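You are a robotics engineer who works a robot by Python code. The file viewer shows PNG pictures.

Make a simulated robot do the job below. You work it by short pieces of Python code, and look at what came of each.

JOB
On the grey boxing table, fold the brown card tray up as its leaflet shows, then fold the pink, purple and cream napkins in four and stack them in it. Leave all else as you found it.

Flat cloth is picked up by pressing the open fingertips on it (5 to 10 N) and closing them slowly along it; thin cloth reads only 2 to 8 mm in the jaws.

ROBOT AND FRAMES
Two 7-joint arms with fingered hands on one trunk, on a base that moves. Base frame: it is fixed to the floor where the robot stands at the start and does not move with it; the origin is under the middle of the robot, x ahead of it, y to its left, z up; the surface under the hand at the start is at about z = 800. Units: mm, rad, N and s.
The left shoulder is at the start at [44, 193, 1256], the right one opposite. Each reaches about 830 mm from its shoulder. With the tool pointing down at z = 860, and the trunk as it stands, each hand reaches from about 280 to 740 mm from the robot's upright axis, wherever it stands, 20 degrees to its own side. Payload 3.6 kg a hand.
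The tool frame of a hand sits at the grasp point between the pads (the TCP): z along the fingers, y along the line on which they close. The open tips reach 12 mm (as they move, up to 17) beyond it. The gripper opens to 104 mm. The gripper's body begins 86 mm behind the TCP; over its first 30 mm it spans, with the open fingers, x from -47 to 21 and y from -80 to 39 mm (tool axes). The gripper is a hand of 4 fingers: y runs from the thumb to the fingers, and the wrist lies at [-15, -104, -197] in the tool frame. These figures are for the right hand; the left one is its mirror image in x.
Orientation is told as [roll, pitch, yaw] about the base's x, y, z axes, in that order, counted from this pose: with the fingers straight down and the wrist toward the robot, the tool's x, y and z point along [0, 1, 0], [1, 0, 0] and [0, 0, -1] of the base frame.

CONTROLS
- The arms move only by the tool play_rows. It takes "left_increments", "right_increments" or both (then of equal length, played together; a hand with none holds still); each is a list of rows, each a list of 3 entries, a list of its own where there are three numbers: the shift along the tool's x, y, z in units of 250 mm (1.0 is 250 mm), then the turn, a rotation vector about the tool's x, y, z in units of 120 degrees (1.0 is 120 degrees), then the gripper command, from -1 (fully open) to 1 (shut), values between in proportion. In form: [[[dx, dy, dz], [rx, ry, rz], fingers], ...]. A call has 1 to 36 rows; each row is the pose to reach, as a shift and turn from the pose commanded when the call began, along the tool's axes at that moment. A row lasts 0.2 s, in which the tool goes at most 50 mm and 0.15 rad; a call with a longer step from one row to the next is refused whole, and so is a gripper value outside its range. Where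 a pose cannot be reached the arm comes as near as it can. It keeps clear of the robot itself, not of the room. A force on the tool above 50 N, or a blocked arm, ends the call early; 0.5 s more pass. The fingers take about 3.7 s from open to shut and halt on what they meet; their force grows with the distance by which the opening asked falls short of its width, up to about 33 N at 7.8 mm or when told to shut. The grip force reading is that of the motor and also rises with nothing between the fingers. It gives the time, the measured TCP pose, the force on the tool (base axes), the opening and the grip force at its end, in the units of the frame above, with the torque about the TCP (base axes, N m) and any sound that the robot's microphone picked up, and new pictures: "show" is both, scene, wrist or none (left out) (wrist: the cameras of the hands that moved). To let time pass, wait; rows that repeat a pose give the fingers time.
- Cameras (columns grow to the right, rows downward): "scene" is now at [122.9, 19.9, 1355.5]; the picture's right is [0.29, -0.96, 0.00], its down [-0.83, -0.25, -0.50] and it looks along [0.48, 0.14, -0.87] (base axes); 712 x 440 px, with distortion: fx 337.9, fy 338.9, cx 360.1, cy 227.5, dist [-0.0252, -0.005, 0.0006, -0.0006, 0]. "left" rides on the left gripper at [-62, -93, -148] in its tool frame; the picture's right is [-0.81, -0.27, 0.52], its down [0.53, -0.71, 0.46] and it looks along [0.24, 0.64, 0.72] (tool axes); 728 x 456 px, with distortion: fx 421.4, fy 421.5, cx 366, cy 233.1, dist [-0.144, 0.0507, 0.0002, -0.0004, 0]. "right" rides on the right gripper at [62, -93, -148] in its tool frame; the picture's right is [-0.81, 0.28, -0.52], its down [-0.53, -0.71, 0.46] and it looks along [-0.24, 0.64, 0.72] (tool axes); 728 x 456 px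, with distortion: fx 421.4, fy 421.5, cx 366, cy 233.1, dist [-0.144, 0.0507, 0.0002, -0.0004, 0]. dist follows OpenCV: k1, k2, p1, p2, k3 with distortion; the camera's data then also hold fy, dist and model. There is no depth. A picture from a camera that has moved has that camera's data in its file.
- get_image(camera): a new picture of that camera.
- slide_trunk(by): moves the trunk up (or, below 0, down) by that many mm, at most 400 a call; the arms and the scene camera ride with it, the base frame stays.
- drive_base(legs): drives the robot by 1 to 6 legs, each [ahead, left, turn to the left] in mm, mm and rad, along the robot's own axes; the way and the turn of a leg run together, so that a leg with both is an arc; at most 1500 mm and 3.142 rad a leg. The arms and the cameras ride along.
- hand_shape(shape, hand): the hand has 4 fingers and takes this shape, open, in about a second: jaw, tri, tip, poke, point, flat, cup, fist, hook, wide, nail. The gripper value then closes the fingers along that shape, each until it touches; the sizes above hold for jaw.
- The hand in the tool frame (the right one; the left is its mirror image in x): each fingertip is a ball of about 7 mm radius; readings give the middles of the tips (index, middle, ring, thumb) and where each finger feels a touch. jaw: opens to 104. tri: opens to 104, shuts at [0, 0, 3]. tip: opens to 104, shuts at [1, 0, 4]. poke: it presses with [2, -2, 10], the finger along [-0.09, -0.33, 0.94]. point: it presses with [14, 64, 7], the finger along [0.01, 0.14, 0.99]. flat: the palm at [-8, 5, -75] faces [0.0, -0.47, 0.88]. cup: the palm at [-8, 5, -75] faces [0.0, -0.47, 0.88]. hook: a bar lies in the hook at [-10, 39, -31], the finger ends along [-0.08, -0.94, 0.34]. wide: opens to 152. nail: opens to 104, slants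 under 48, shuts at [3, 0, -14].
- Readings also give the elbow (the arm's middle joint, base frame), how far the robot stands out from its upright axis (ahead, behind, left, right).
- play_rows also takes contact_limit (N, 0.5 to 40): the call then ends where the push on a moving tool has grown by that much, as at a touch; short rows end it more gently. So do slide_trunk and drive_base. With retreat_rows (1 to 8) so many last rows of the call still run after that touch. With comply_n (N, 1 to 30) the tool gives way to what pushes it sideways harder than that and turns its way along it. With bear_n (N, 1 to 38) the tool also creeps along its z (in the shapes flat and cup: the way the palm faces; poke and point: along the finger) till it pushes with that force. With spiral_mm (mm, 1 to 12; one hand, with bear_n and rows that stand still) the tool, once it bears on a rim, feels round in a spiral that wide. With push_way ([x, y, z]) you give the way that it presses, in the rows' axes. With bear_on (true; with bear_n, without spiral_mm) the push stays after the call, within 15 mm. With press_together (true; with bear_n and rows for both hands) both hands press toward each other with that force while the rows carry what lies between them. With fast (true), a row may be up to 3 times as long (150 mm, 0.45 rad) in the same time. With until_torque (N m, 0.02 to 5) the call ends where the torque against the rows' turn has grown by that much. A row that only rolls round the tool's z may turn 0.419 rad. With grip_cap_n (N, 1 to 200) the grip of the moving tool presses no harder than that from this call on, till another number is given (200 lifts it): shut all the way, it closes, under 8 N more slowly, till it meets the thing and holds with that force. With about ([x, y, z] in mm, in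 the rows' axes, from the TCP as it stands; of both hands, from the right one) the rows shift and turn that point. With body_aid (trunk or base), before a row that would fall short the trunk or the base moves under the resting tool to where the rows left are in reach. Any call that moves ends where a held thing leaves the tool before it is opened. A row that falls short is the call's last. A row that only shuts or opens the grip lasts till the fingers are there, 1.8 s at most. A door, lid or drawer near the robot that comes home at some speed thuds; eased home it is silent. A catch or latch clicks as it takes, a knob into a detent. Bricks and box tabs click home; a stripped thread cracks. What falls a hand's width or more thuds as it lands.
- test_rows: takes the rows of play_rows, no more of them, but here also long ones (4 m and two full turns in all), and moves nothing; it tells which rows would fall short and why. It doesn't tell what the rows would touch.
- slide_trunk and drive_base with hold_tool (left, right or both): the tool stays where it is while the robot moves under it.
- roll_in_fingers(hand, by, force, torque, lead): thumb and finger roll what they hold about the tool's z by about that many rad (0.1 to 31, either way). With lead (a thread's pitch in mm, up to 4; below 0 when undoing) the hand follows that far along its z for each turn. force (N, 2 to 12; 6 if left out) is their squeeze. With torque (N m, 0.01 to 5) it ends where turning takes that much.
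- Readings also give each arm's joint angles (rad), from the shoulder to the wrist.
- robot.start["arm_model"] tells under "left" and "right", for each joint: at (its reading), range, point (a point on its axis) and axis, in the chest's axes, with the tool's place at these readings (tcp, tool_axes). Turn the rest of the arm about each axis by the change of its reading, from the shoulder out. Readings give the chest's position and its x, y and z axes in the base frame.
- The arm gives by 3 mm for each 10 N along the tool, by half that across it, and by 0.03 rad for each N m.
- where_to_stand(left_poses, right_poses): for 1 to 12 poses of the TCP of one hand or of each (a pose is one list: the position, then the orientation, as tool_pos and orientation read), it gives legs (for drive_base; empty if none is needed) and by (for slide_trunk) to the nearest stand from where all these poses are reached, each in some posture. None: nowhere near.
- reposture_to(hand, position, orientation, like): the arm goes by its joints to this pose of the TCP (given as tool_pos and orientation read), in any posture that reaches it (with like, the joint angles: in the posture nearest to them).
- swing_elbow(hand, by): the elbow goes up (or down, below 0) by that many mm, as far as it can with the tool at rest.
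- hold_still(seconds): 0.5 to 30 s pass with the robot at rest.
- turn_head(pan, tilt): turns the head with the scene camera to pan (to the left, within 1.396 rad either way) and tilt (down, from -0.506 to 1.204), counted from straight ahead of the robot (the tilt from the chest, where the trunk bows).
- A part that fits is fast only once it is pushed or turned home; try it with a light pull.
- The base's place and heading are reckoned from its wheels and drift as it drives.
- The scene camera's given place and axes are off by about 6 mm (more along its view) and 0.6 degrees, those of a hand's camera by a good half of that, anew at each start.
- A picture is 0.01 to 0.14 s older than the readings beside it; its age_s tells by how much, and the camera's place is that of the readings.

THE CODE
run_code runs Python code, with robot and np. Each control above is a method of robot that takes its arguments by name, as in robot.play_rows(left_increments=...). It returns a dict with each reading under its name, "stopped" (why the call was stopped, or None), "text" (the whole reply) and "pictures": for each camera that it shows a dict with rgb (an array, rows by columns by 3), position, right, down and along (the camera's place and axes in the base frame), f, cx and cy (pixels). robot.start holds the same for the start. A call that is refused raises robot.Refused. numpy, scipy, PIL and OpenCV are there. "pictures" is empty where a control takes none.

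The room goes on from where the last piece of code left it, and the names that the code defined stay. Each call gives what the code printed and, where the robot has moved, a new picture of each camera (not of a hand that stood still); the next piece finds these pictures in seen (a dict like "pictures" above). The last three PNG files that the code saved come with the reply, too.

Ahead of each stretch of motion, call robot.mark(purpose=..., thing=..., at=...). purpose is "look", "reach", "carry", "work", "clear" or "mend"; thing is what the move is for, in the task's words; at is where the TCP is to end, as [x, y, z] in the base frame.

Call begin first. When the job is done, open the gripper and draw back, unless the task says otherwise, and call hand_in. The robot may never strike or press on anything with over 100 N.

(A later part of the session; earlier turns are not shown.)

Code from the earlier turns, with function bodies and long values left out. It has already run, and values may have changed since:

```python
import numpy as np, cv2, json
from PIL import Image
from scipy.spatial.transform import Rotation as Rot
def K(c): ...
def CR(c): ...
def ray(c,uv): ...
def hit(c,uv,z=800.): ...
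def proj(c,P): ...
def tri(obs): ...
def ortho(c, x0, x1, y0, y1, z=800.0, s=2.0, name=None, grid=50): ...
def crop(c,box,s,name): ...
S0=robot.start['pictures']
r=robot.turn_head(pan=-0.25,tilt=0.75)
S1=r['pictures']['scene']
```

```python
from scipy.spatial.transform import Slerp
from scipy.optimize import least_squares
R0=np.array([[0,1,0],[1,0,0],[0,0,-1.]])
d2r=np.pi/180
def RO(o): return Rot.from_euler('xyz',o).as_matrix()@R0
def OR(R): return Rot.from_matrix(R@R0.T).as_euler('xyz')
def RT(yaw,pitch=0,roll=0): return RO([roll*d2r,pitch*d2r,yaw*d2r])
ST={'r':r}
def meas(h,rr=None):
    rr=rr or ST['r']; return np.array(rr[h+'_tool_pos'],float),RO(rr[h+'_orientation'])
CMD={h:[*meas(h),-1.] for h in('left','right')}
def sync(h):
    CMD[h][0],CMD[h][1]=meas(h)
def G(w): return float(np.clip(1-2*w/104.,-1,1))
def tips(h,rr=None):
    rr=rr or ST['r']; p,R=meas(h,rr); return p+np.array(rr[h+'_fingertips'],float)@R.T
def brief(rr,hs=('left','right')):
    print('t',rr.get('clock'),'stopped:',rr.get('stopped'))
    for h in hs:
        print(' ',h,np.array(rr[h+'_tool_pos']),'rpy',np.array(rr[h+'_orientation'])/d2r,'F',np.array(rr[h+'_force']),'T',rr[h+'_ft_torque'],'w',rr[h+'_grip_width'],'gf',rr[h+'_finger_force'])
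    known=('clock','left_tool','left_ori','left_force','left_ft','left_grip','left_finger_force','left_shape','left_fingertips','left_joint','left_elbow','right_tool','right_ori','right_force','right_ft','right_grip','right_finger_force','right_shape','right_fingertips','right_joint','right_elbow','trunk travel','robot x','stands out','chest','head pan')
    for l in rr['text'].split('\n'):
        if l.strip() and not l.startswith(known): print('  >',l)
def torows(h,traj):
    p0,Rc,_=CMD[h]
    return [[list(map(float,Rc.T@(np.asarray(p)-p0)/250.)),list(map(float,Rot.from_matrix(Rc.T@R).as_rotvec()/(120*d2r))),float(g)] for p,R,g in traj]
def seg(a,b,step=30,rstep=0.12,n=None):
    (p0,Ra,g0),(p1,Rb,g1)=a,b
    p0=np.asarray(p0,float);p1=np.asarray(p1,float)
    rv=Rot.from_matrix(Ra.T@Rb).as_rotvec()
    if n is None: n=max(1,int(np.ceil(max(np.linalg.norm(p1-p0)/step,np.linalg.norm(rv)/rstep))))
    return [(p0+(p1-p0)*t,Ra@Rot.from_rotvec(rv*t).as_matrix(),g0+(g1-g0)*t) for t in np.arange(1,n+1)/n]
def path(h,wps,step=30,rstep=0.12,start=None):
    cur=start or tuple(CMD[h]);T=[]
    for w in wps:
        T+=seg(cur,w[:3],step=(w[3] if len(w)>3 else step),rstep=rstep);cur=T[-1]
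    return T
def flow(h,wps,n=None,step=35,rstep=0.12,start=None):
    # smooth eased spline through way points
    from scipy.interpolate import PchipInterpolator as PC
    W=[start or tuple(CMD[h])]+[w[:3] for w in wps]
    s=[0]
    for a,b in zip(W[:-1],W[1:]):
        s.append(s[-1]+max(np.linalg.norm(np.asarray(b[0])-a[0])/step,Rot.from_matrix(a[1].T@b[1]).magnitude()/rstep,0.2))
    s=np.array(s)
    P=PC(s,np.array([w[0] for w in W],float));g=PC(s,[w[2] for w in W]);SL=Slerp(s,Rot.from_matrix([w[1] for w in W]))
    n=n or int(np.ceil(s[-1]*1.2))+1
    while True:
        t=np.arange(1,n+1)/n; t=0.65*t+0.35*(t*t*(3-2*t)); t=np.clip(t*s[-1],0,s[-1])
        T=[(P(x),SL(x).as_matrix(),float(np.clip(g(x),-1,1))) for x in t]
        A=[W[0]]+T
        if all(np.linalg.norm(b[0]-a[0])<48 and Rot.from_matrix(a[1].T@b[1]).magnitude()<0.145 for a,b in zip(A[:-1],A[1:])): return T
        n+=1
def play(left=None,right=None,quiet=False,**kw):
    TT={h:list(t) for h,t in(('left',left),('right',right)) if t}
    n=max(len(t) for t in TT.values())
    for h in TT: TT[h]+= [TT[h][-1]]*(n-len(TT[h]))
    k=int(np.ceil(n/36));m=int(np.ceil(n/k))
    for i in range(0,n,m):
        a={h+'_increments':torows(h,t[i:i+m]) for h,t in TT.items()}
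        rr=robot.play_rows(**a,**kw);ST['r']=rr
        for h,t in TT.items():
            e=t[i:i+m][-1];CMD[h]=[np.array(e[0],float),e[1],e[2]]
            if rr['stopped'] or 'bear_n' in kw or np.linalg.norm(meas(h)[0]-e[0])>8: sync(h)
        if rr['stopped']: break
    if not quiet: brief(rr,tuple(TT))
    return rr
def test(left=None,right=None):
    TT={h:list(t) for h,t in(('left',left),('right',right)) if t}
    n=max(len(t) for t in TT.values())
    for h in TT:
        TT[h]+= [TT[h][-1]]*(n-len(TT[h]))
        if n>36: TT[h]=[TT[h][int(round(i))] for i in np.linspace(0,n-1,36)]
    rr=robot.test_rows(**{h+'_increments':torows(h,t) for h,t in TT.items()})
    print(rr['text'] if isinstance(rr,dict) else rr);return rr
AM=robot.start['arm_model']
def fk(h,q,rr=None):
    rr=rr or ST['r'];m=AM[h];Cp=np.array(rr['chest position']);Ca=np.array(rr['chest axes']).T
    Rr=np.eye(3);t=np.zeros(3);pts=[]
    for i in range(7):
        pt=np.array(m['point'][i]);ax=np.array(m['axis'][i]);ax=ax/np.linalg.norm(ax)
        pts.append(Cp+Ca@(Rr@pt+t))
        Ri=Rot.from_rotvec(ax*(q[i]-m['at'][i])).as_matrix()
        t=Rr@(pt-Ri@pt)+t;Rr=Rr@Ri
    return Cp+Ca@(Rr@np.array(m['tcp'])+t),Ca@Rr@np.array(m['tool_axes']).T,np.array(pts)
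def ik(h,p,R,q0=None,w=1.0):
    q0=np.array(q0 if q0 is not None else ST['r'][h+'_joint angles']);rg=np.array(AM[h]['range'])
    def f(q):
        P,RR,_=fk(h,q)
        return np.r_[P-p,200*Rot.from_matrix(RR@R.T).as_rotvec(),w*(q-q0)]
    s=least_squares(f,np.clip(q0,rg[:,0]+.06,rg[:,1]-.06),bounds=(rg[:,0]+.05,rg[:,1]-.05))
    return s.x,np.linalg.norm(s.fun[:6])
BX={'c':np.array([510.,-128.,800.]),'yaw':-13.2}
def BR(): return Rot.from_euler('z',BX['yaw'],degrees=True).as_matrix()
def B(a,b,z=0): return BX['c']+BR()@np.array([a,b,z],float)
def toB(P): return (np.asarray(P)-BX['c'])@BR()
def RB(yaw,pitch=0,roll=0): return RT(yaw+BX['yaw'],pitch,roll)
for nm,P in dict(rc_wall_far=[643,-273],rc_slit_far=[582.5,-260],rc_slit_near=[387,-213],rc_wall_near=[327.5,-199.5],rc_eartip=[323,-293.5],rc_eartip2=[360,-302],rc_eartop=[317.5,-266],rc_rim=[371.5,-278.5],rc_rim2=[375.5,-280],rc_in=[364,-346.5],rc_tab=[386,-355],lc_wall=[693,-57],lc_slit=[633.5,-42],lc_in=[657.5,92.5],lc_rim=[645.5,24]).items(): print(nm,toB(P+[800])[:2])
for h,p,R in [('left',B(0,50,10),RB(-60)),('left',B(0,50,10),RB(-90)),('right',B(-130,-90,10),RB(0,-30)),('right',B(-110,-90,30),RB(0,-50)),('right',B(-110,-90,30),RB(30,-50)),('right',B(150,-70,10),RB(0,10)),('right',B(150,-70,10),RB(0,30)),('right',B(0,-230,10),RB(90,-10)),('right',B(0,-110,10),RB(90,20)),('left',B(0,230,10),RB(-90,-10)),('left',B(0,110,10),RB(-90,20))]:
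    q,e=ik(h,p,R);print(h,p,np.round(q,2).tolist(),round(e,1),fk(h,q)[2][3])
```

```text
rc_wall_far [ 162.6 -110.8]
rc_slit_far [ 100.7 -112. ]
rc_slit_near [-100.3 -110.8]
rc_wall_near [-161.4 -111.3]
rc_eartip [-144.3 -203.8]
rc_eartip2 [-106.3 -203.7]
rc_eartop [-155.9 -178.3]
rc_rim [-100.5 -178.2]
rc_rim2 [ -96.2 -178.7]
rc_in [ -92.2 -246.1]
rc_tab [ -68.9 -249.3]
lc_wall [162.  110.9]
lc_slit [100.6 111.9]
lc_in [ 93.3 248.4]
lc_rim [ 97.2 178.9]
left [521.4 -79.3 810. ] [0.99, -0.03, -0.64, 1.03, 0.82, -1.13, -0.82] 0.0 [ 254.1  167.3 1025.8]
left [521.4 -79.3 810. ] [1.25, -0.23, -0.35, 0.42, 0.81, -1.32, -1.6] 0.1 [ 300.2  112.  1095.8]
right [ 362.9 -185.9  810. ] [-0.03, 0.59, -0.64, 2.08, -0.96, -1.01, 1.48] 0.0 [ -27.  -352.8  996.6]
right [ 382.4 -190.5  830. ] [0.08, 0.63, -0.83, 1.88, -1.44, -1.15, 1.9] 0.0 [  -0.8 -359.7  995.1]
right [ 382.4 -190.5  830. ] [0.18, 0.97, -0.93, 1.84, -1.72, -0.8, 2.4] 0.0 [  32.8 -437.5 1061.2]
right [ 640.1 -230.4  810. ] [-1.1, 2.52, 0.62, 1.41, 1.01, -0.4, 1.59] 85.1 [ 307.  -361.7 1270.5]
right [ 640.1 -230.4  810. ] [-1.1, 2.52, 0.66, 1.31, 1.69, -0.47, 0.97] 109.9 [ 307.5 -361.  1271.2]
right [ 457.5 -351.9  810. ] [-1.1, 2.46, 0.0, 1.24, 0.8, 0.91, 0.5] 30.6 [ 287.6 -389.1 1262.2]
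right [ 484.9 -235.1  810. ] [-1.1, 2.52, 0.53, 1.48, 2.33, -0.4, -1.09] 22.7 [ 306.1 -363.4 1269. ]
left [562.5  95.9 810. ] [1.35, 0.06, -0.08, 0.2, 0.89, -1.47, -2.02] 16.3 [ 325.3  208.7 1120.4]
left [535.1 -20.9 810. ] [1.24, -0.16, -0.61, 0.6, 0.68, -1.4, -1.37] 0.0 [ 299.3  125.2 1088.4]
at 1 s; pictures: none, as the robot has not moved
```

```python
def rotm(ax,a):
    x,y,z=ax;c=np.cos(a);s=np.sin(a);C=1-c
    return np.array([[c+x*x*C,x*y*C-z*s,x*z*C+y*s],[y*x*C+z*s,c+y*y*C,y*z*C-x*s],[z*x*C-y*s,z*y*C+x*s,c+z*z*C]])
AMN={h:(np.array(AM[h]['point']),np.array([np.array(a)/np.linalg.norm(a) for a in AM[h]['axis']]),np.array(AM[h]['at']),np.array(AM[h]['tcp']),np.array(AM[h]['tool_axes']).T) for h in('left','right')}
def fk(h,q,rr=None):
    rr=rr or ST['r'];PT,AX,AT,TC,TA=AMN[h];Cp=np.array(rr['chest position']);Ca=np.array(rr['chest axes']).T
    Rr=np.eye(3);t=np.zeros(3);pts=[]
    for i in range(7):
        pts.append(Rr@PT[i]+t);Ri=rotm(AX[i],q[i]-AT[i]);t=Rr@(PT[i]-Ri@PT[i])+t;Rr=Rr@Ri
    return Cp+Ca@(Rr@TC+t),Ca@Rr@TA,Cp+np.array(pts)@Ca.T
QN=np.array([0.5,0.6,-0.5,1.4,0,-0.9,0.5])
def ik(h,p,R,q0=None,w=1.0,rr=None):
    q0=np.array(q0 if q0 is not None else ST['r'][h+'_joint angles']);rg=np.array(AM[h]['range'])
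    def f(q):
        P,RR,_=fk(h,q,rr);E=RR@R.T
        return np.r_[P-p,140*(E-np.eye(3)).ravel(),w*(q-q0)]
    s=least_squares(f,np.clip(q0,rg[:,0]+.06,rg[:,1]-.06),bounds=(rg[:,0]+.05,rg[:,1]-.05),max_nfev=60)
    return s.x,np.linalg.norm(s.fun[:12])
def stand(x,y,hd,dz=0):
    Rz=Rot.from_euler('z',hd,degrees=True).as_matrix()
    return {'chest position':Rz@np.array([21.,0,1262.9+dz])+[x,y,0],'chest axes':(Rz@np.array(robot.start['chest axes']).T).T}
P_=[('left',B(0,50,10),RB(-60)),('left',B(0,50,10),RB(-90)),('right',B(-130,-90,10),RB(0,-30)),('right',B(-110,-90,30),RB(30,-50)),('right',B(150,-70,10),RB(0,10)),('right',B(150,-70,10),RB(0,30)),('right',B(150,-70,10),RB(30,10)),('right',B(0,-230,10),RB(90,-10)),('right',B(0,-110,10),RB(90,20)),('left',B(0,230,10),RB(-90,-10)),('left',B(0,110,10),RB(-90,20))]
for st in [(3.5,1.4,0,0),(60,-30,-13,0),(60,-30,-13,-100),(100,-40,-13,-50)]:
    print(st);rr=stand(*st)
    for h,p,R in P_:
        q,e=ik(h,p,R,QN,rr=rr);print('  ',h,toB(p),np.round(q,2).tolist(),round(e,1),fk(h,q,rr)[2][3])
```

```text
(3.5, 1.4, 0, 0)
   left [-0. 50. 10.] [1.05, 0.04, -0.8, 1.03, 0.94, -1.06, -0.76] 0.1 [ 265.5  184.5 1035.6]
   left [-0. 50. 10.] [1.25, -0.24, -0.29, 0.41, 0.76, -1.33, -1.61] 0.1 [ 300.2  110.4 1097.6]
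   right [-130.  -90.   10.] [-0.2, 0.31, -0.35, 2.08, -0.97, -0.73, 1.23] 0.0 [ -81.9 -278.3  982.8]
   right [-110.  -90.   30.] [-0.22, 0.41, -0.09, 1.84, -0.02, 0.29, 0.31] 0.0 [ -82.3 -312.   996.1]
   right [150. -70.  10.] [1.13, 0.22, -0.4, 0.78, 0.27, -1.08, 0.39] 0.0 [ 284.1 -249.1 1064.2]
   right [150. -70.  10.] [1.45, 0.14, -0.64, 0.19, 0.62, -1.06, 0.23] 28.2 [ 334.6 -217.8 1143.7]
   right [150. -70.  10.] [1.2, 0.24, -0.36, 0.63, 0.58, -1.01, -0.34] 0.0 [ 295.4 -255.  1081.4]
   right [  -0. -230.   10.] [0.78, 0.67, -0.11, 0.91, 1.47, -1.55, -1.73] 0.1 [ 178.8 -382.  1047.9]
   right [   0. -110.   10.] [0.89, 0.54, -0.55, 1.33, 0.96, -1.47, -1.03] 0.0 [ 211.9 -339.5 1037.7]
   left [  0. 230.  10.] [1.38, 0.11, -0.77, 0.19, 1.57, -1.4, -1.99] 16.2 [ 325.4  209.4 1120.6]
   left [ -0. 110.  10.] [1.23, -0.18, -0.56, 0.59, 0.63, -1.4, -1.38] 0.0 [ 298.   122.5 1088.3]
(60, -30, -13, 0)
   left [-0. 50. 10.] [0.76, 0.46, -0.71, 1.61, 0.89, -1.07, -0.46] 0.0 [ 306.7  235.4 1004.3]
   left [-0. 50. 10.] [0.84, 0.31, -0.56, 1.36, 1.09, -1.39, -1.15] 0.0 [ 325.2  188.6 1005.2]
   right [-130.  -90.   10.] [-0.1, 0.41, -0.69, 2.07, -1.08, -0.83, 1.29] 0.0 [ -67.  -307.2  979.5]
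   right [-110.  -90.   30.] [-0.18, 0.44, -0.34, 1.88, -0.07, 0.27, 0.26] 0.0 [ -82.7 -320.8  991.5]
   right [150. -70.  10.] [1.08, 0.01, -0.53, 0.91, 0.16, -1.15, 0.44] 0.0 [ 284.  -268.5 1046. ]
   right [150. -70.  10.] [1.46, -0.11, -0.86, 0.2, 0.71, -1.09, 0.29] 18.9 [ 347.4 -236.6 1142.5]
   right [150. -70.  10.] [1.13, 0.05, -0.53, 0.81, 0.5, -1.07, -0.21] 0.0 [ 292.1 -283.5 1058.9]
   right [  -0. -230.   10.] [0.78, 0.46, -0.15, 1.13, 1.3, -1.61, -1.63] 0.0 [ 169.6 -391.7 1015.7]
   right [   0. -110.   10.] [0.93, 0.36, -0.74, 1.42, 0.89, -1.51, -0.95] 0.0 [ 217.7 -359.2 1023.3]
   left [  0. 230.  10.] [0.79, 0.46, -0.13, 1.08, 1.28, -1.64, -1.66] 0.0 [ 321.4  246.5 1018.8]
   left [ -0. 110.  10.] [0.93, 0.38, -0.72, 1.42, 0.9, -1.51, -0.98] 0.0 [ 345.5  203.5 1024.4]
(60, -30, -13, -100)
   left [-0. 50. 10.] [0.86, 0.5, -0.64, 1.83, 0.94, -1.31, -0.3] 0.0 [332.6 242.5 925.9]
   left [-0. 50. 10.] [0.94, 0.37, -0.55, 1.59, 1.17, -1.56, -0.92] 0.0 [350.1 202.3 928.3]
   right [-130.  -90.   10.] [-0.15, 0.34, -0.63, 2.42, -0.84, -0.96, 0.86] 0.0 [ -78.7 -287.3  879.9]
   right [-110.  -90.   30.] [-0.24, 0.53, -0.28, 2.27, -0.13, -0.03, 0.39] 0.0 [ -98.6 -346.9  911.5]
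   right [150. -70.  10.] [1.16, 0.1, -0.59, 1.18, 0.28, -1.44, 0.5] 0.0 [ 294.1 -297.1  965.8]
   right [150. -70.  10.] [1.55, -0.14, -0.36, 0.31, 0.26, -1.4, 0.25] 0.1 [ 358.2 -241.9 1076.3]
   right [150. -70.  10.] [1.19, 0.13, -0.54, 1.11, 0.54, -1.36, -0.09] 0.0 [ 296.6 -307.4  973.2]
   right [  -0. -230.   10.] [0.81, 0.55, -0.13, 1.4, 1.4, -1.74, -1.35] 0.0 [ 165.7 -416.1  932.4]
   right [   0. -110.   10.] [1.05, 0.41, -0.69, 1.62, 0.99, -1.73, -0.81] 0.0 [ 236.8 -377.6  950.1]
   left [  0. 230.  10.] [0.82, 0.55, -0.12, 1.37, 1.4, -1.76, -1.39] 0.0 [327.  271.7 935.3]
   left [ -0. 110.  10.] [1.04, 0.43, -0.68, 1.62, 1.01, -1.73, -0.83] 0.0 [370.3 212.3 951.3]
(100, -40, -13, -50)
   left [-0. 50. 10.] [0.74, 0.58, -0.72, 1.9, 0.88, -1.16, -0.26] 0.0 [342.  260.3 965.9]
   left [-0. 50. 10.] [0.8, 0.45, -0.61, 1.68, 1.15, -1.43, -0.93] 0.0 [357.6 220.7 960.1]
   right [-130.  -90.   10.] [-0.21, 0.47, -0.74, 2.3, -1.1, -0.94, 1.21] 0.0 [ -57.9 -327.5  948.8]
   right [-110.  -90.   30.] [-0.37, 0.46, -0.27, 2.13, -0.11, 0.19, 0.26] 0.0 [ -89.  -329.3  970.8]
   right [150. -70.  10.] [0.99, 0.14, -0.61, 1.33, 0.23, -1.42, 0.55] 0.0 [ 295.7 -310.5  976.9]
   right [150. -70.  10.] [1.25, -0.02, -0.51, 0.8, 0.34, -1.53, 0.37] 0.0 [ 356.7 -276.8 1037.8]
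   right [150. -70.  10.] [1.03, 0.19, -0.6, 1.27, 0.53, -1.31, -0.02] 0.0 [ 298.7 -328.8  986.3]
   right [  -0. -230.   10.] [0.63, 0.63, -0.18, 1.49, 1.47, -1.58, -1.4] 0.0 [ 156.7 -434.9  971.5]
   right [   0. -110.   10.] [0.91, 0.48, -0.76, 1.72, 0.96, -1.61, -0.76] 0.0 [ 239.1 -398.9  980. ]
   left [  0. 230.  10.] [0.64, 0.64, -0.18, 1.45, 1.49, -1.6, -1.44] 0.0 [327.  293.4 975.6]
   left [ -0. 110.  10.] [0.91, 0.51, -0.74, 1.73, 0.98, -1.61, -0.79] 0.0 [380.7 230.1 981.9]
at 1 s; pictures: none, as the robot has not moved
```

```python
robot.mark(purpose='reach',thing='brown card tray blank',at=[654,-68,924])
r=robot.drive_base(legs=[[56,-20,-0.228]]);ST['r']=r
r=robot.turn_head(pan=0.0,tilt=0.95);ST['r']=r
print(r['text'])
sync('left');sync('right')
S2=r['pictures']['scene']
def orthoB(c,a0,a1,b0,b1,z=0.,s=2.,name=None,grid=50,outline=True):
    c2=dict(c);c2['position']=toB(c['position'])
    for k in('right','down','along'): c2[k]=np.asarray(c[k])@BR()
    o=ortho(c2,a0,a1,b0,b1,z=z,s=s,grid=grid)
    if outline:
        for a in(-52,52):
            for b in(-108,108): cv2.circle(o,(int((b1-b)*s),int((a1-a)*s)),3,(255,0,0),1)
        for a in(-100.5,100.5):
            for b in(-112,112): cv2.circle(o,(int((b1-b)*s),int((a1-a)*s)),3,(255,0,0),1)
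    if name: Image.fromarray(o).save(name)
    return o
orthoB(S2,-220,260,-320,320,z=1,s=2.2,name='a.png');
```

```text
clock: 3.9
left_tool_pos: [651.0, -67.2, 924.3]
left_orientation: [0.002, 0.0, -0.223]
left_force: [0.1, 0.1, -0.1]
left_ft_torque: [-0.02, 0.01, -0.01]
left_grip_width: 103.7
left_finger_force: 0.2
left_shape: jaw
left_fingertips: [[-6.0, 57.1, 2.8], [10.4, 59.5, 3.9], [27.6, 59.8, 1.0], [-0.2, -58.5, 2.3]]
left_joint angles: [0.983, 0.222, -0.553, 1.541, 0.195, -1.435, 0.534]
left_elbow: [353.0, 158.0, 1028.0]
right_tool_pos: [341.8, -415.7, 919.0]
right_orientation: [0.0, 0.002, -0.222]
right_force: [-0.2, -0.1, -0.3]
right_ft_torque: [0.02, -0.04, 0.01]
right_grip_width: 103.7
right_finger_force: 0.0
right_shape: jaw
right_fingertips: [[6.2, 58.2, 3.0], [-11.5, 58.9, 4.3], [-27.7, 58.4, -0.1], [-0.4, -58.9, 2.2]]
right_joint angles: [-0.288, 1.716, -0.031, 2.318, 0.419, -0.745, 1.405]
right_elbow: [33.0, -537.0, 1276.0]
trunk travel left (down, up): [-481.0, 55.0]
robot x, y, heading: [54.2, -29.5, -0.227]
stands out: [670.0, 260.0, 320.0, 570.0]
chest position: [77.3, -32.6, 1262.9]
chest axes: [[0.924, -0.2094, -0.3199], [0.221, 0.9753, 0.0], [0.312, -0.0707, 0.9475]]
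head pan, tilt: [0.0, 0.949]
at 4 s; pictures: scene, right, left, a.png
```

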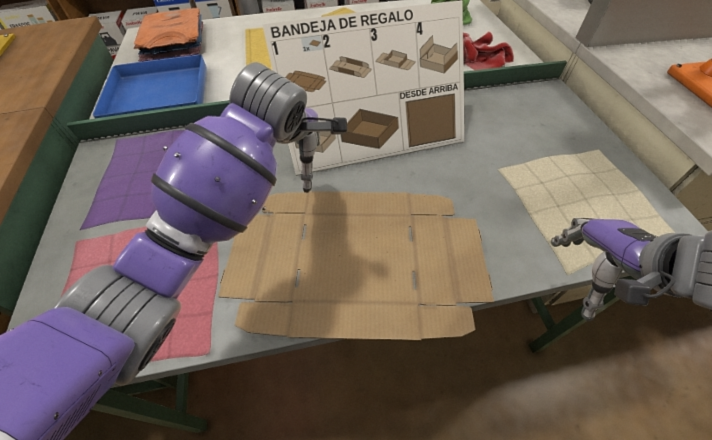

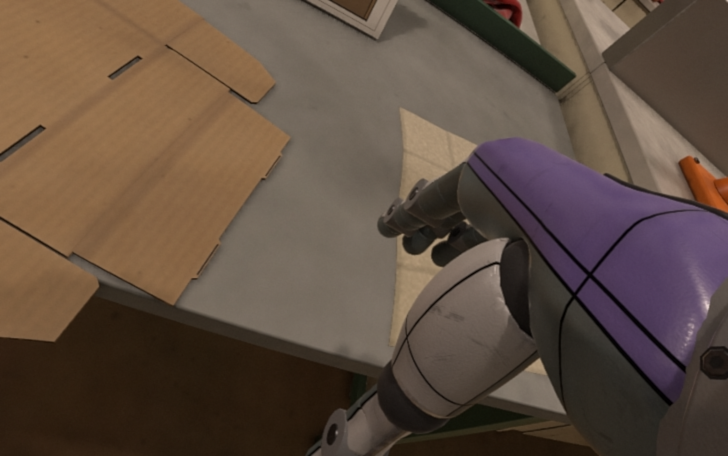

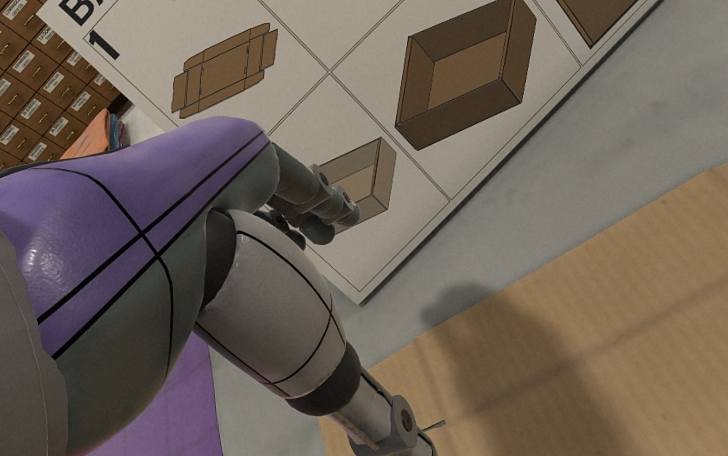

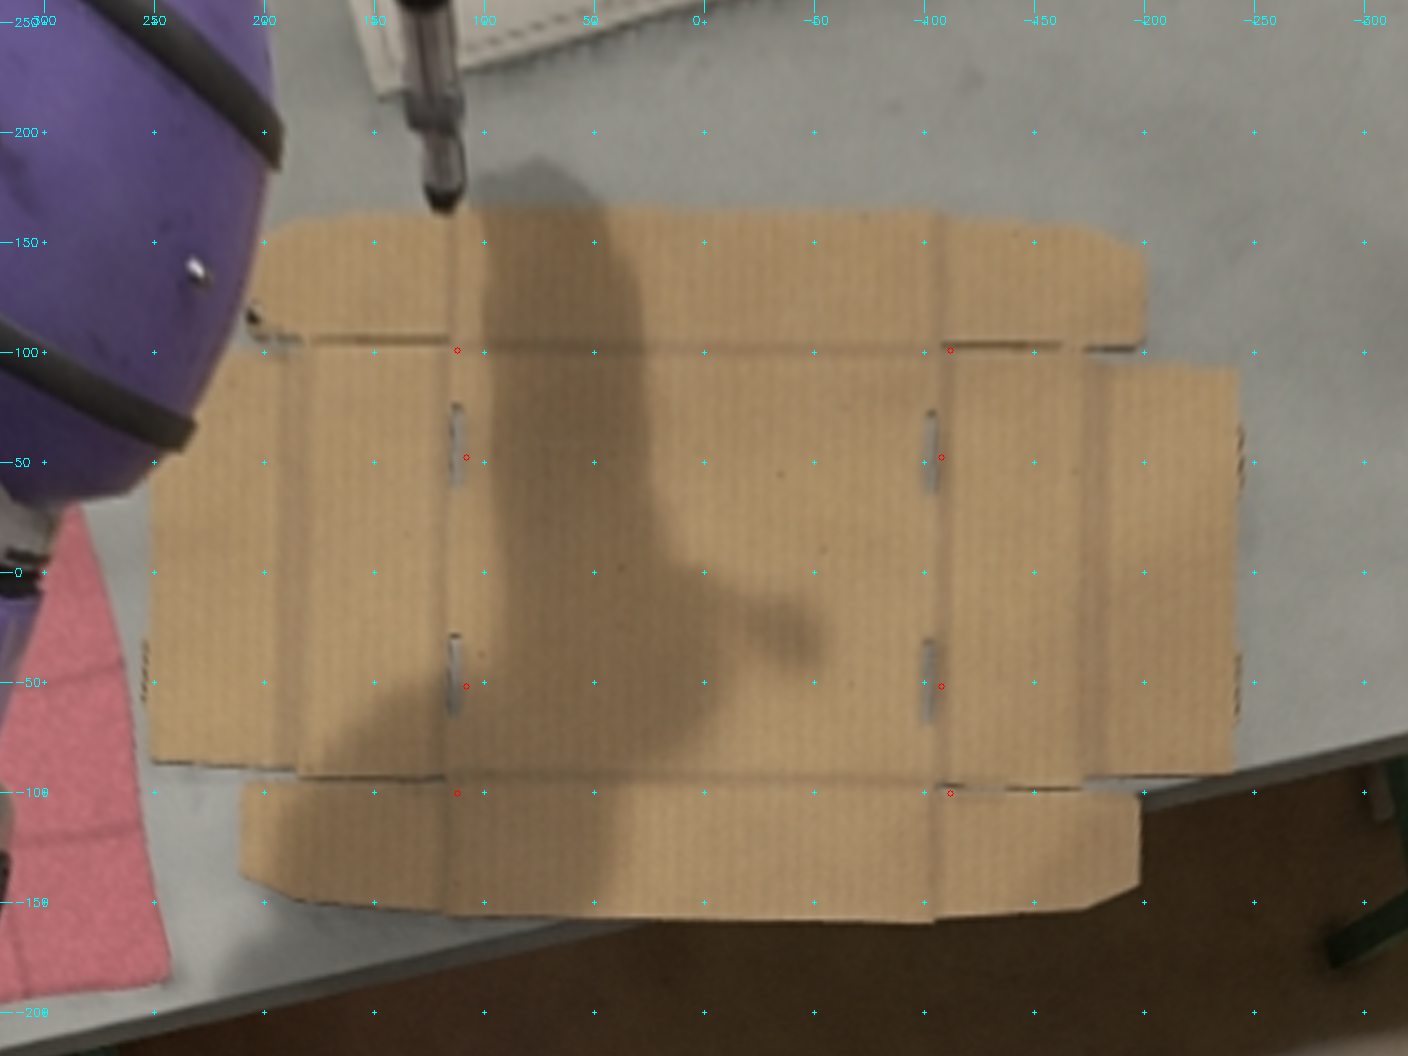

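```python
A2=dict(seen)
orthoB(A2['right'],-180,180,-280,-40,z=1,s=3,name='a.png');
orthoB(A2['left'],60,260,-100,220,z=1,s=3,name='b.png');
```

```text
at 4 s; pictures: a.png, b.png
```

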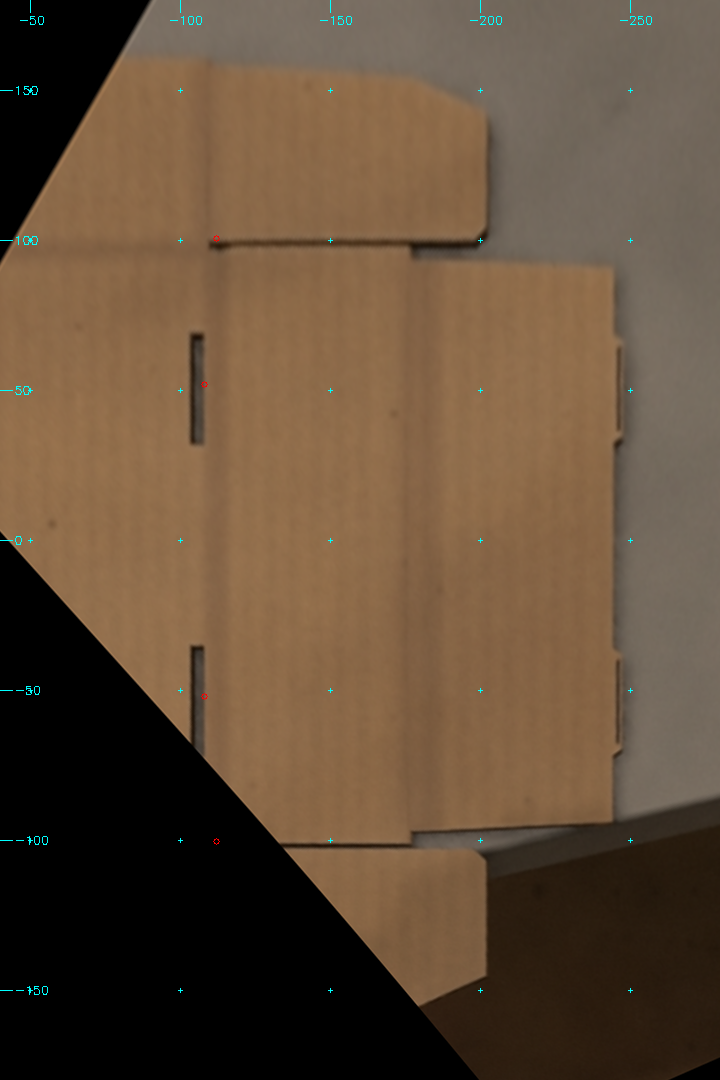

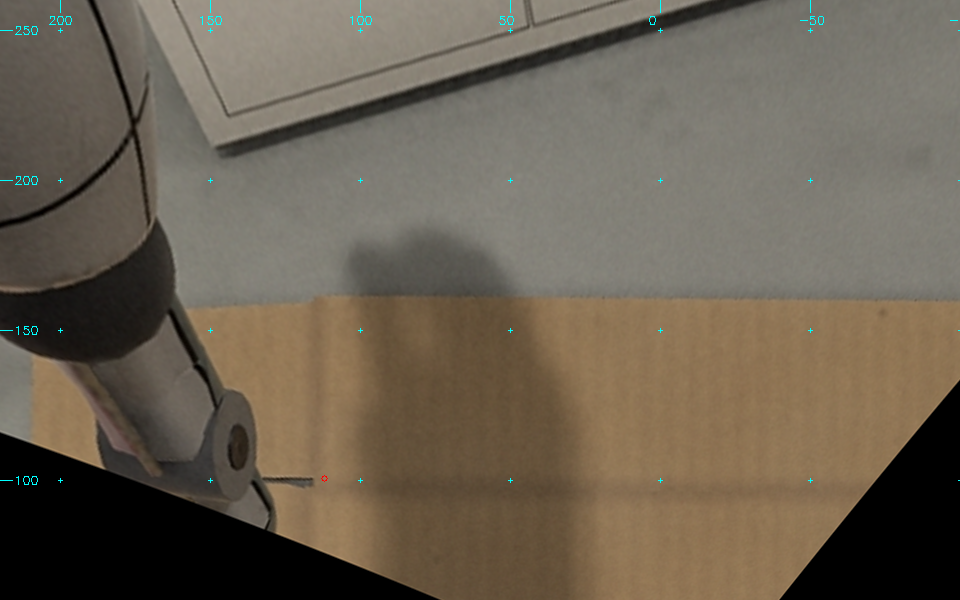

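```python
BX['c']=B(-1.2,2.6,0);BX['yaw']=-13.45
pR=B(-175,-130,95);RR_=RB(25,-30)
q0=np.array(ST['r']['right_joint angles'])
for seed in (QN,[0.0,0.7,-0.3,2.1,0,-0.3,0.3],q0):
    q,e=ik('right',pR,RR_,seed);print(np.round(q,2).tolist(),e,fk('right',q)[2][3])
q,e=ik('right',pR,RR_,[0.0,0.7,-0.3,2.1,0,-0.3,0.3]);qR=q
for t in np.linspace(0,1,6):
    P,R_,pts=fk('right',q0+(q-q0)*t);print(toB(P),OR(R_)/d2r,toB(pts[5]))
TL=flow('left',[(B(40,55,90),RB(-40),G(50)),(B(0,55,22),RB(-70),G(20))])
print(len(TL));test(left=TL);
```

```text
[-0.45, 0.64, -0.23, 2.46, -0.21, -0.4, 0.52] 0.014524071713672475 [-140.3 -367.1 1055.3]
[-0.47, 0.58, -0.19, 2.46, -0.07, -0.39, 0.34] 0.010261284773513225 [-147.  -349.9 1050.5]
[-0.36, 0.85, -0.39, 2.46, -0.6, -0.5, 1.02] 0.019609316412034956 [-108.1 -421.6 1073.7]
[ -95.7 -321.3  119. ] [  0.    0.1 -12.7] [-199.4 -337.6  316.5]
[-127.1 -284.6   89.1] [ 4.  -1.9 -4.6] [-232.3 -330.1  281.2]
[-151.9 -242.8   72.1] [ 6.6 -7.   1.9] [-264.7 -312.8  252.2]
[-168.6 -200.2   68.1] [  7.  -14.1   6.6] [-294.6 -287.6  230.8]
[-176.1 -161.1   76.3] [  4.9 -22.1   9.6] [-320.2 -256.9  218. ]
[-175. -130.   95.] [  0.  -30.   11.6] [-340.  -223.5  213.6]
14
every row is in reach
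left fingertips at the last pose, as now bent (base frame): [[523.0, -130.0, 819.0], [540.0, -129.0, 818.0], [557.0, -128.0, 822.0], [515.0, -13.0, 820.0]]
at 4 s; pictures: scene
```

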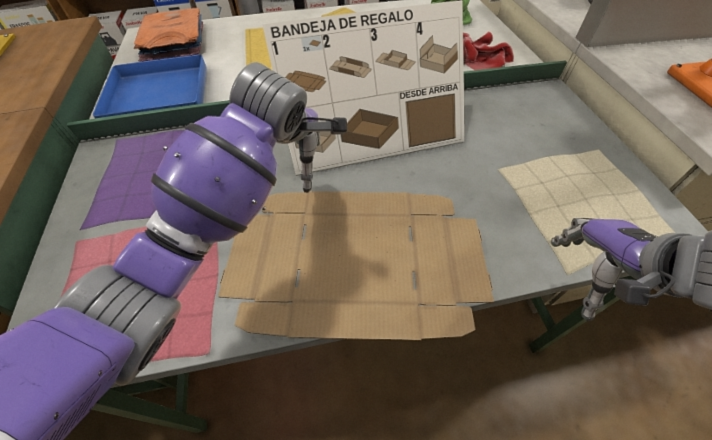

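```python
robot.mark(purpose='reach',thing='floor of the card tray, to hold it down',at=B(0,55,12).tolist())
TL=flow('left',[(B(40,55,90),RB(-40),G(45)),(B(0,55,19),RB(-70),G(20))],n=16)
r=play(left=TL)
print(r['left_fingertips'])
r=play(left=[tuple(CMD['left'])]*6,bear_n=12,bear_on=True)
print(r['left_fingertips'],toB(tips('left')))
```

```text
t 7.5 stopped: None
  left [522.  -72.2 819.4] rpy [  0.1  -0.2 -83.2] F [0.2 0.  0.1] T [0.01, 0.02, -0.01] w 20.2 gf 0.0
  > left joints allow a turn about the tool's z of: [2.443, -2.618]
[[-6.4, 13.0, 3.4], [11.1, 15.3, 2.9], [27.4, 17.8, 0.1], [-0.7, -11.5, 0.4]]
t 9.0 stopped: None
  left [522.9 -72.5 815. ] rpy [  0.2   0.  -83.1] F [-0.6  1.6 10. ] T [0.23, 0.07, 0.01] w 20.5 gf 0.0
  > left_mean force: [-0.72, 1.42, 9.94]
  > left_still pressing with: 12
  > left_touch: [-, -, -, [-4.1, -20.8, 12.0]]
  > right_mean force: [0.06, -0.07, -0.27]
  > left joints allow a turn about the tool's z of: [2.269, -2.618]
[[-6.1, 16.6, 3.7], [11.5, 16.8, 3.4], [27.4, 17.8, 0.1], [0.3, -18.7, 2.6]] [[ 0.9 36.7 11.3]
 [17.5 42.6 11.6]
 [32.7 47.2 15. ]
 [-5.4 72.  12.4]]
at 9 s; pictures: scene, left
```

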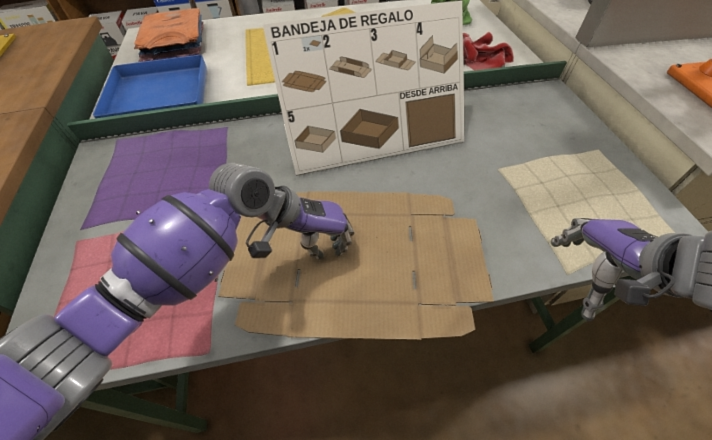

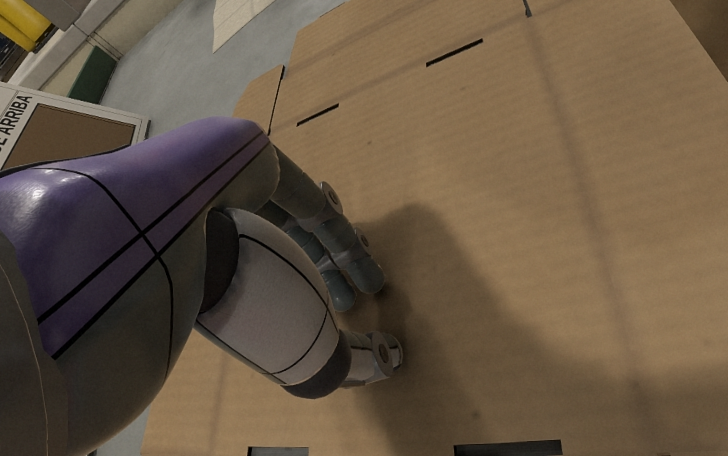

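```python
A3=dict(seen)
orthoB(A3['left'],-180,180,-280,140,z=2.5,s=2.5,name='a.png');
pR=B(-150,-140,85);RR_=RB(25,-25)
q,e=ik('right',pR,RR_,[-0.2,0.8,-0.3,2.3,-0.3,-0.5,0.6]);print(np.round(q,2).tolist(),e,fk('right',q)[2][3])
robot.mark(purpose='reach',thing='near long wall of the card tray',at=B(-135,-85,8).tolist())
r=robot.hand_shape(shape='nail',hand='right');ST['r']=r;print(r['right_fingertips'])
r=robot.reposture_to(hand='right',position=pR.tolist(),orientation=OR(RR_).tolist(),like=q.tolist());ST['r']=r
brief(r);sync('right');print(r['right_joint angles'])
```

```text
[-0.25, 0.8, -0.33, 2.43, -0.18, -0.57, 0.67] 0.013227920172041916 [ -92.3 -415.2 1054.1]
[[0.5, 57.5, 3.0], [-9.0, -2.6, -44.2], [-25.3, -7.4, -49.7], [-0.4, -58.9, 2.2]]
t 12.2 stopped: None
  left [523.4 -73.7 815.5] rpy [  0.   -0.6 -83.5] F [ 0.3  0.9 13.3] T [-0.09, 0.02, 0.02] w 21.6 gf 0.0
  right [ 330.7 -226.5  884.9] rpy [ -0.1 -24.8  11.8] F [ 0.4  0.  -1.1] T [0.05, -0.1, 0.02] w 104.0 gf 0.1
  > left_still pressing with: 12
  > left_touch: [[-9.6, 20.2, 12.5], [6.9, 16.6, 12.5], -, [-3.2, -25.3, 11.0]]
[-0.262, 0.785, -0.312, 2.429, -0.14, -0.562, 0.62]
at 12 s; pictures: scene, right, a.png
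```

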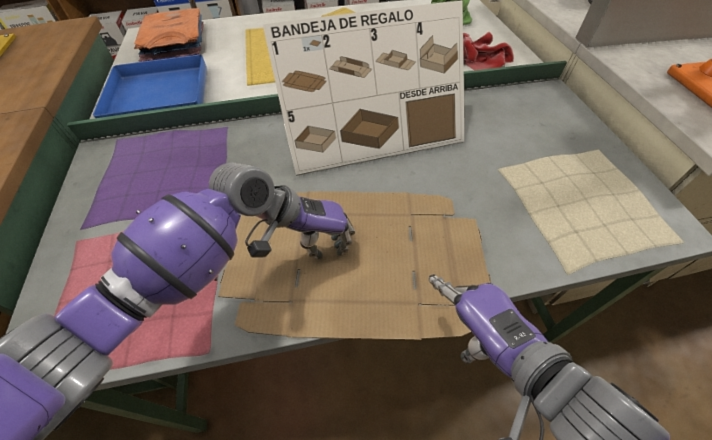

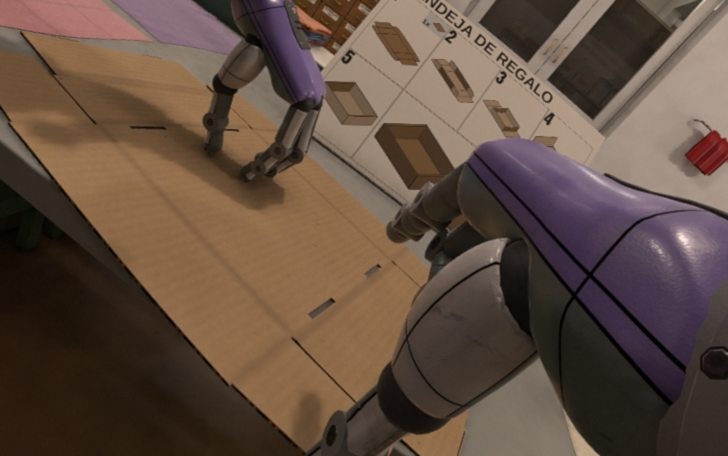

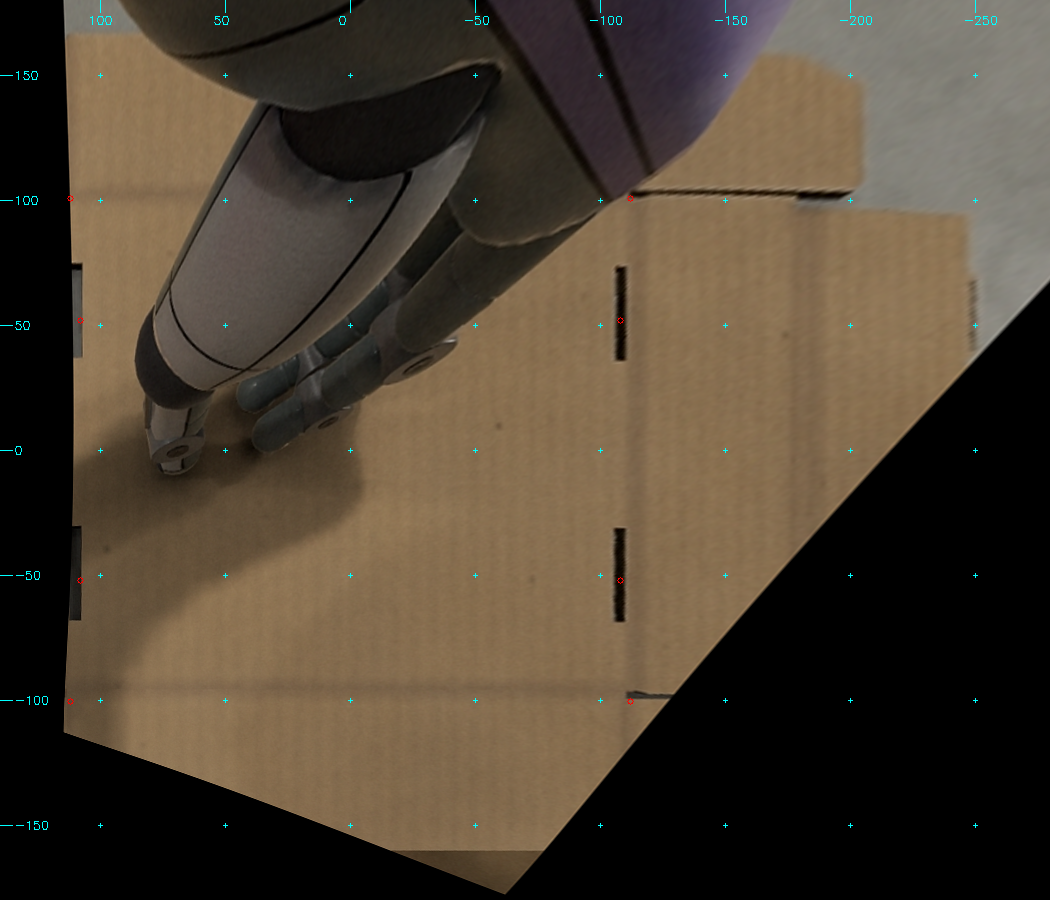

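```python
def tipPose(P,R,off,g): return (np.asarray(P)-R@np.asarray(off,float),R,g)
Rn=RB(25,-38)
T=flow('right',[tipPose(B(-178,-100,10),Rn,[0,-26,0],G(36))],n=13)
test(right=T)
r=play(right=T)
print(r['right_fingertips'],toB(tips('right')))
```

```text
every row is in reach
right fingertips at the last pose, as now bent (base frame): [[379.0, -167.0, 861.0], [305.0, -192.0, 861.0], [300.0, -209.0, 865.0], [289.0, -186.0, 788.0]]
t 15.3 stopped: None
  right [ 333.2 -176.4  826.1] rpy [  0.2 -38.1  11.3] F [ 0.8 -0.1 -0.3] T [0.02, 0.01, 0.06] w 35.9 gf 0.0
  > left_still pressing with: 12
  > left_touch: [[-9.5, 16.7, 10.6], [7.0, 13.9, 11.4], -, [-3.8, -19.2, 11.7]]
  > right joints allow a turn about the tool's z of: [0.175, -1.92]
[[2.6, 23.8, -14.2], [-9.6, -4.8, -48.2], [-24.4, -7.1, -55.4], [1.5, -25.2, -15.1]] [[-151.5  -84.3   52. ]
 [-185.8 -113.7   61. ]
 [-185.3 -129.7   65.3]
 [-186.6 -101.7   22.4]]
at 15 s; pictures: scene, right
```

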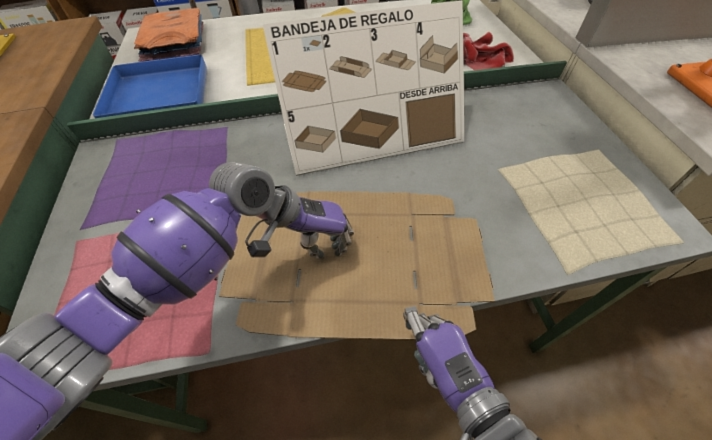

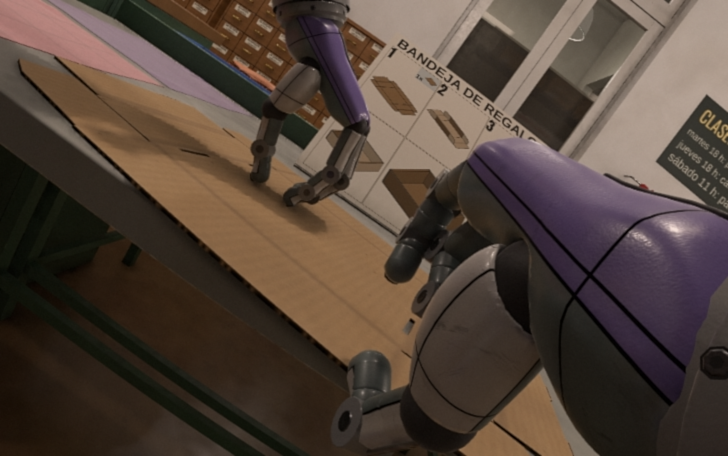

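```python
A4=dict(seen)
crop(A4['right'],(300,160,500,456),4,'a.png')
crop(A4['right'],(220,20,400,240),5,'b.png')
def toolcam(h,c,rr=None):
    p,R=meas(h,rr);c2=dict(c);c2['position']=R.T@(np.asarray(c['position'])-p)
    for k in('right','down','along'): c2[k]=R.T@np.asarray(c[k])
    return c2
tc=toolcam('right',A4['right'])
print(proj(tc,r['right_fingertips']))
def hitx(c,uv,x):
    d=ray(c,uv);p=np.asarray(c['position']);return p+d*((x-p[0])/d[:,0])[:,None]
print(hitx(tc,[[346,424]],10),hitx(tc,[[425,425],[369,371],[401,266],[412,240],[436,205]],1))
print(r['left_fingertips'],toB(tips('left')))
```

```text
[[391.1 255.7]
 [453.2 293.9]
 [497.5 312.5]
 [363.4 354.2]]
[[ 10.  -58.2 -36.9]] [[  1.  -57.7 -61.7]
 [  1.  -33.7 -22.7]
 [  1.   14.  -23.4]
 [  1.   27.  -26.7]
 [  1.   39.7 -39.6]]
[[-6.4, 16.1, 2.3], [11.0, 16.1, 2.5], [27.4, 17.8, 0.1], [-0.1, -15.7, 2.2]] [[ 0.3 38.1 12. ]
 [16.6 44.  11.8]
 [32.6 48.  14.2]
 [-4.6 70.1 12.3]]
at 15 s; pictures: a.png, b.png
```

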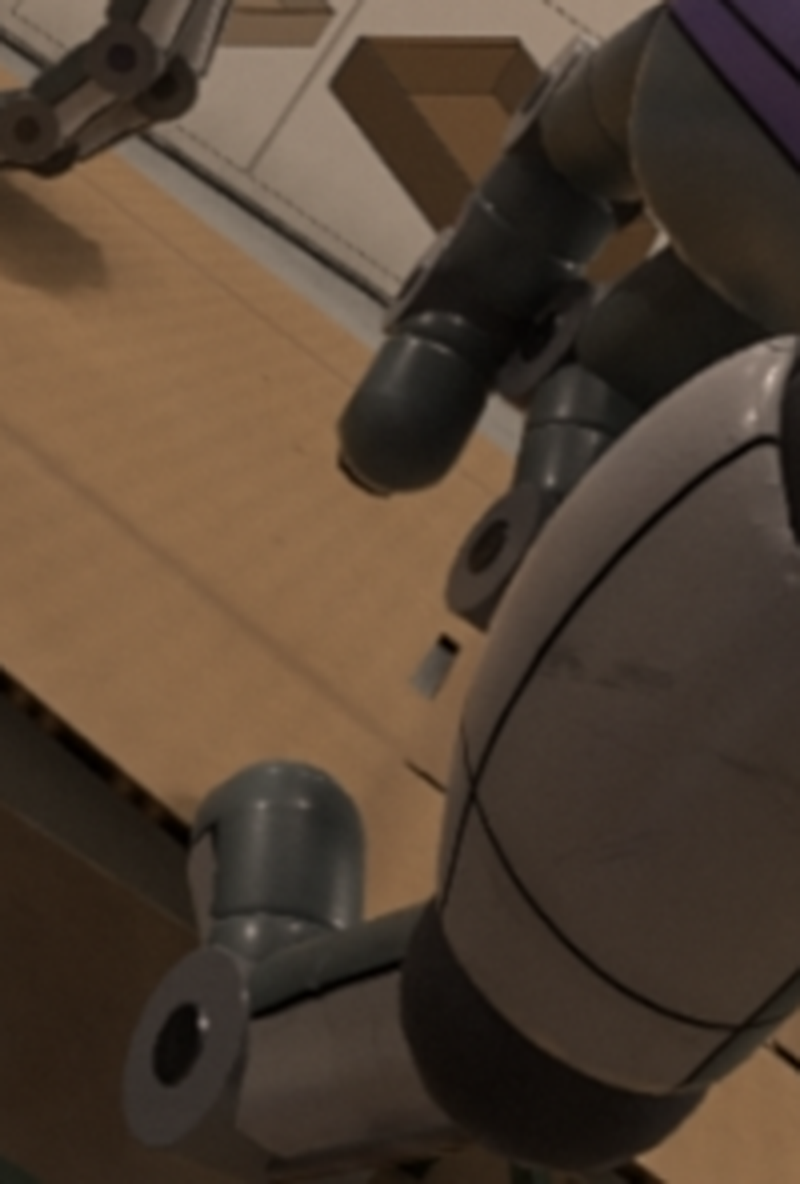

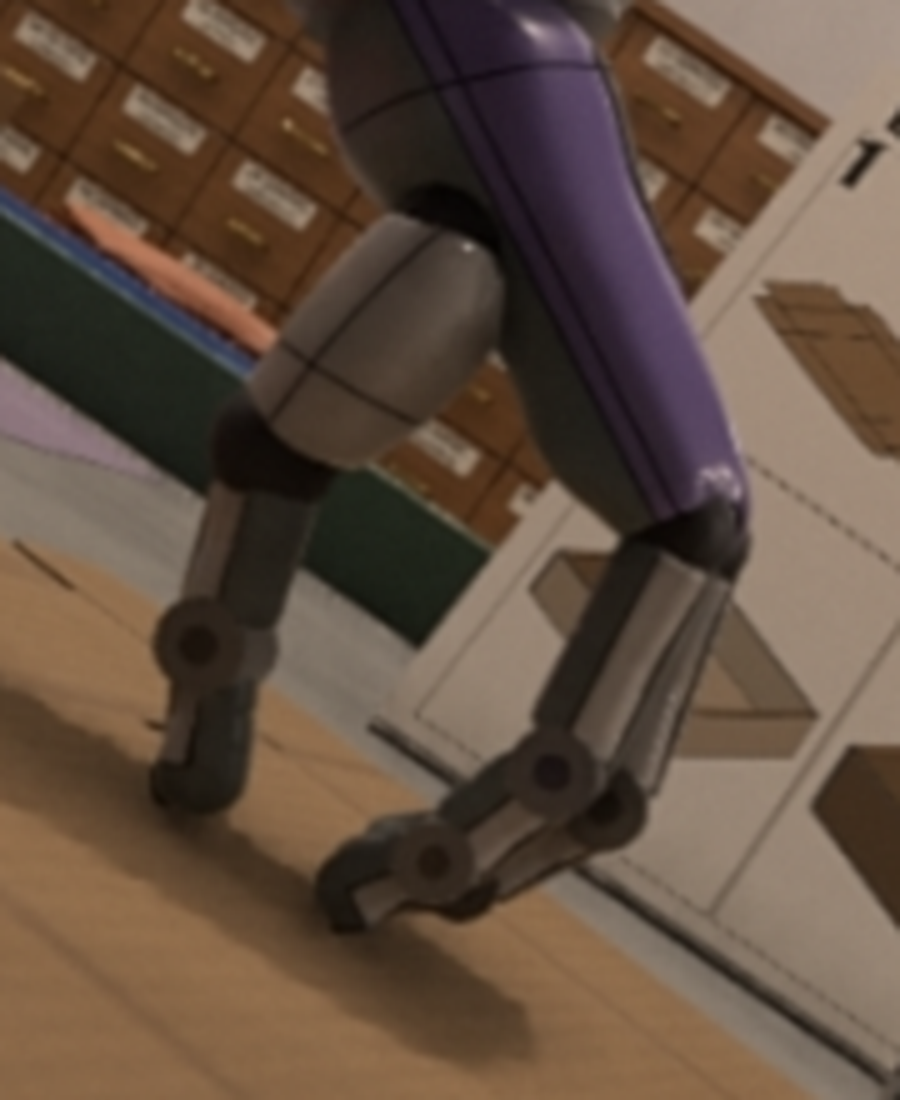

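```python
TH=np.array([1.5,-25.2,-15.1]);IX=np.array([2.6,23.8,-14.2])
def arc(th,rho,s,h0=100.5,z0=2.):
    t=th*d2r
    return h0+rho*np.cos(t)+s*np.sin(t), z0+rho*np.sin(t)-s*np.cos(t)
g=G(36)
def nearP(th,rho=50,s=10):
    a,z=arc(th,rho,s)
    return tipPose(B(-a,-90,z),RB(25,np.interp(th,[0,30,120],[-38,-38,-12])),TH,g)
T=flow('right',[tipPose(B(-180,-96,-9),Rn,TH,g),tipPose(B(-153,-90,-11),Rn,TH,g)],n=6)
T2=[nearP(t) for t in np.arange(0,61,7.5)]
test(right=T+T2)
robot.mark(purpose='work',thing='near long wall of the card tray',at=nearP(120)[0].tolist())
r=play(right=T+T2,show='both');P60=r['pictures'];brief(r,('left',))
print(toB(tips('right')))
```

```text
every row is in reach
right fingertips at the last pose, as now bent (base frame): [[401.0, -173.0, 864.0], [363.0, -191.0, 880.0], [360.0, -208.0, 884.0], [358.0, -181.0, 840.0]]
t 18.8 stopped: None
  right [ 387.1 -178.   838.9] rpy [  0.  -29.7  11.4] F [-2.1 -1.1 -5.4] T [0.06, -0.14, 0.07] w 36.2 gf 0.0
  > left_still pressing with: 12
  > left_touch: [[-10.0, 20.3, 12.8], -, -, -]
  > right_touch: [-, -, -, [-0.8, -20.4, -17.4]]
  > right joints allow a turn about the tool's z of: [0.349, -1.745]
t 18.8 stopped: None
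  left [523.9 -74.5 817.1] rpy [  0.   -0.8 -83.5] F [ 0.9 -0.9 11.9] T [-0.26, 0.07, 0.03] w 18.6 gf 0.0
  > left_still pressing with: 12
  > left_touch: [[-10.0, 20.3, 12.8], -, -, -]
  > right_touch: [-, -, -, [-0.8, -20.4, -17.4]]
  > right joints allow a turn about the tool's z of: [0.349, -1.745]
[[ -94.1  -72.2   62.4]
 [-126.5  -99.2   77.7]
 [-126.9 -116.1   83.5]
 [-135.6  -91.1   39. ]]
at 19 s; pictures: scene, right, left
```

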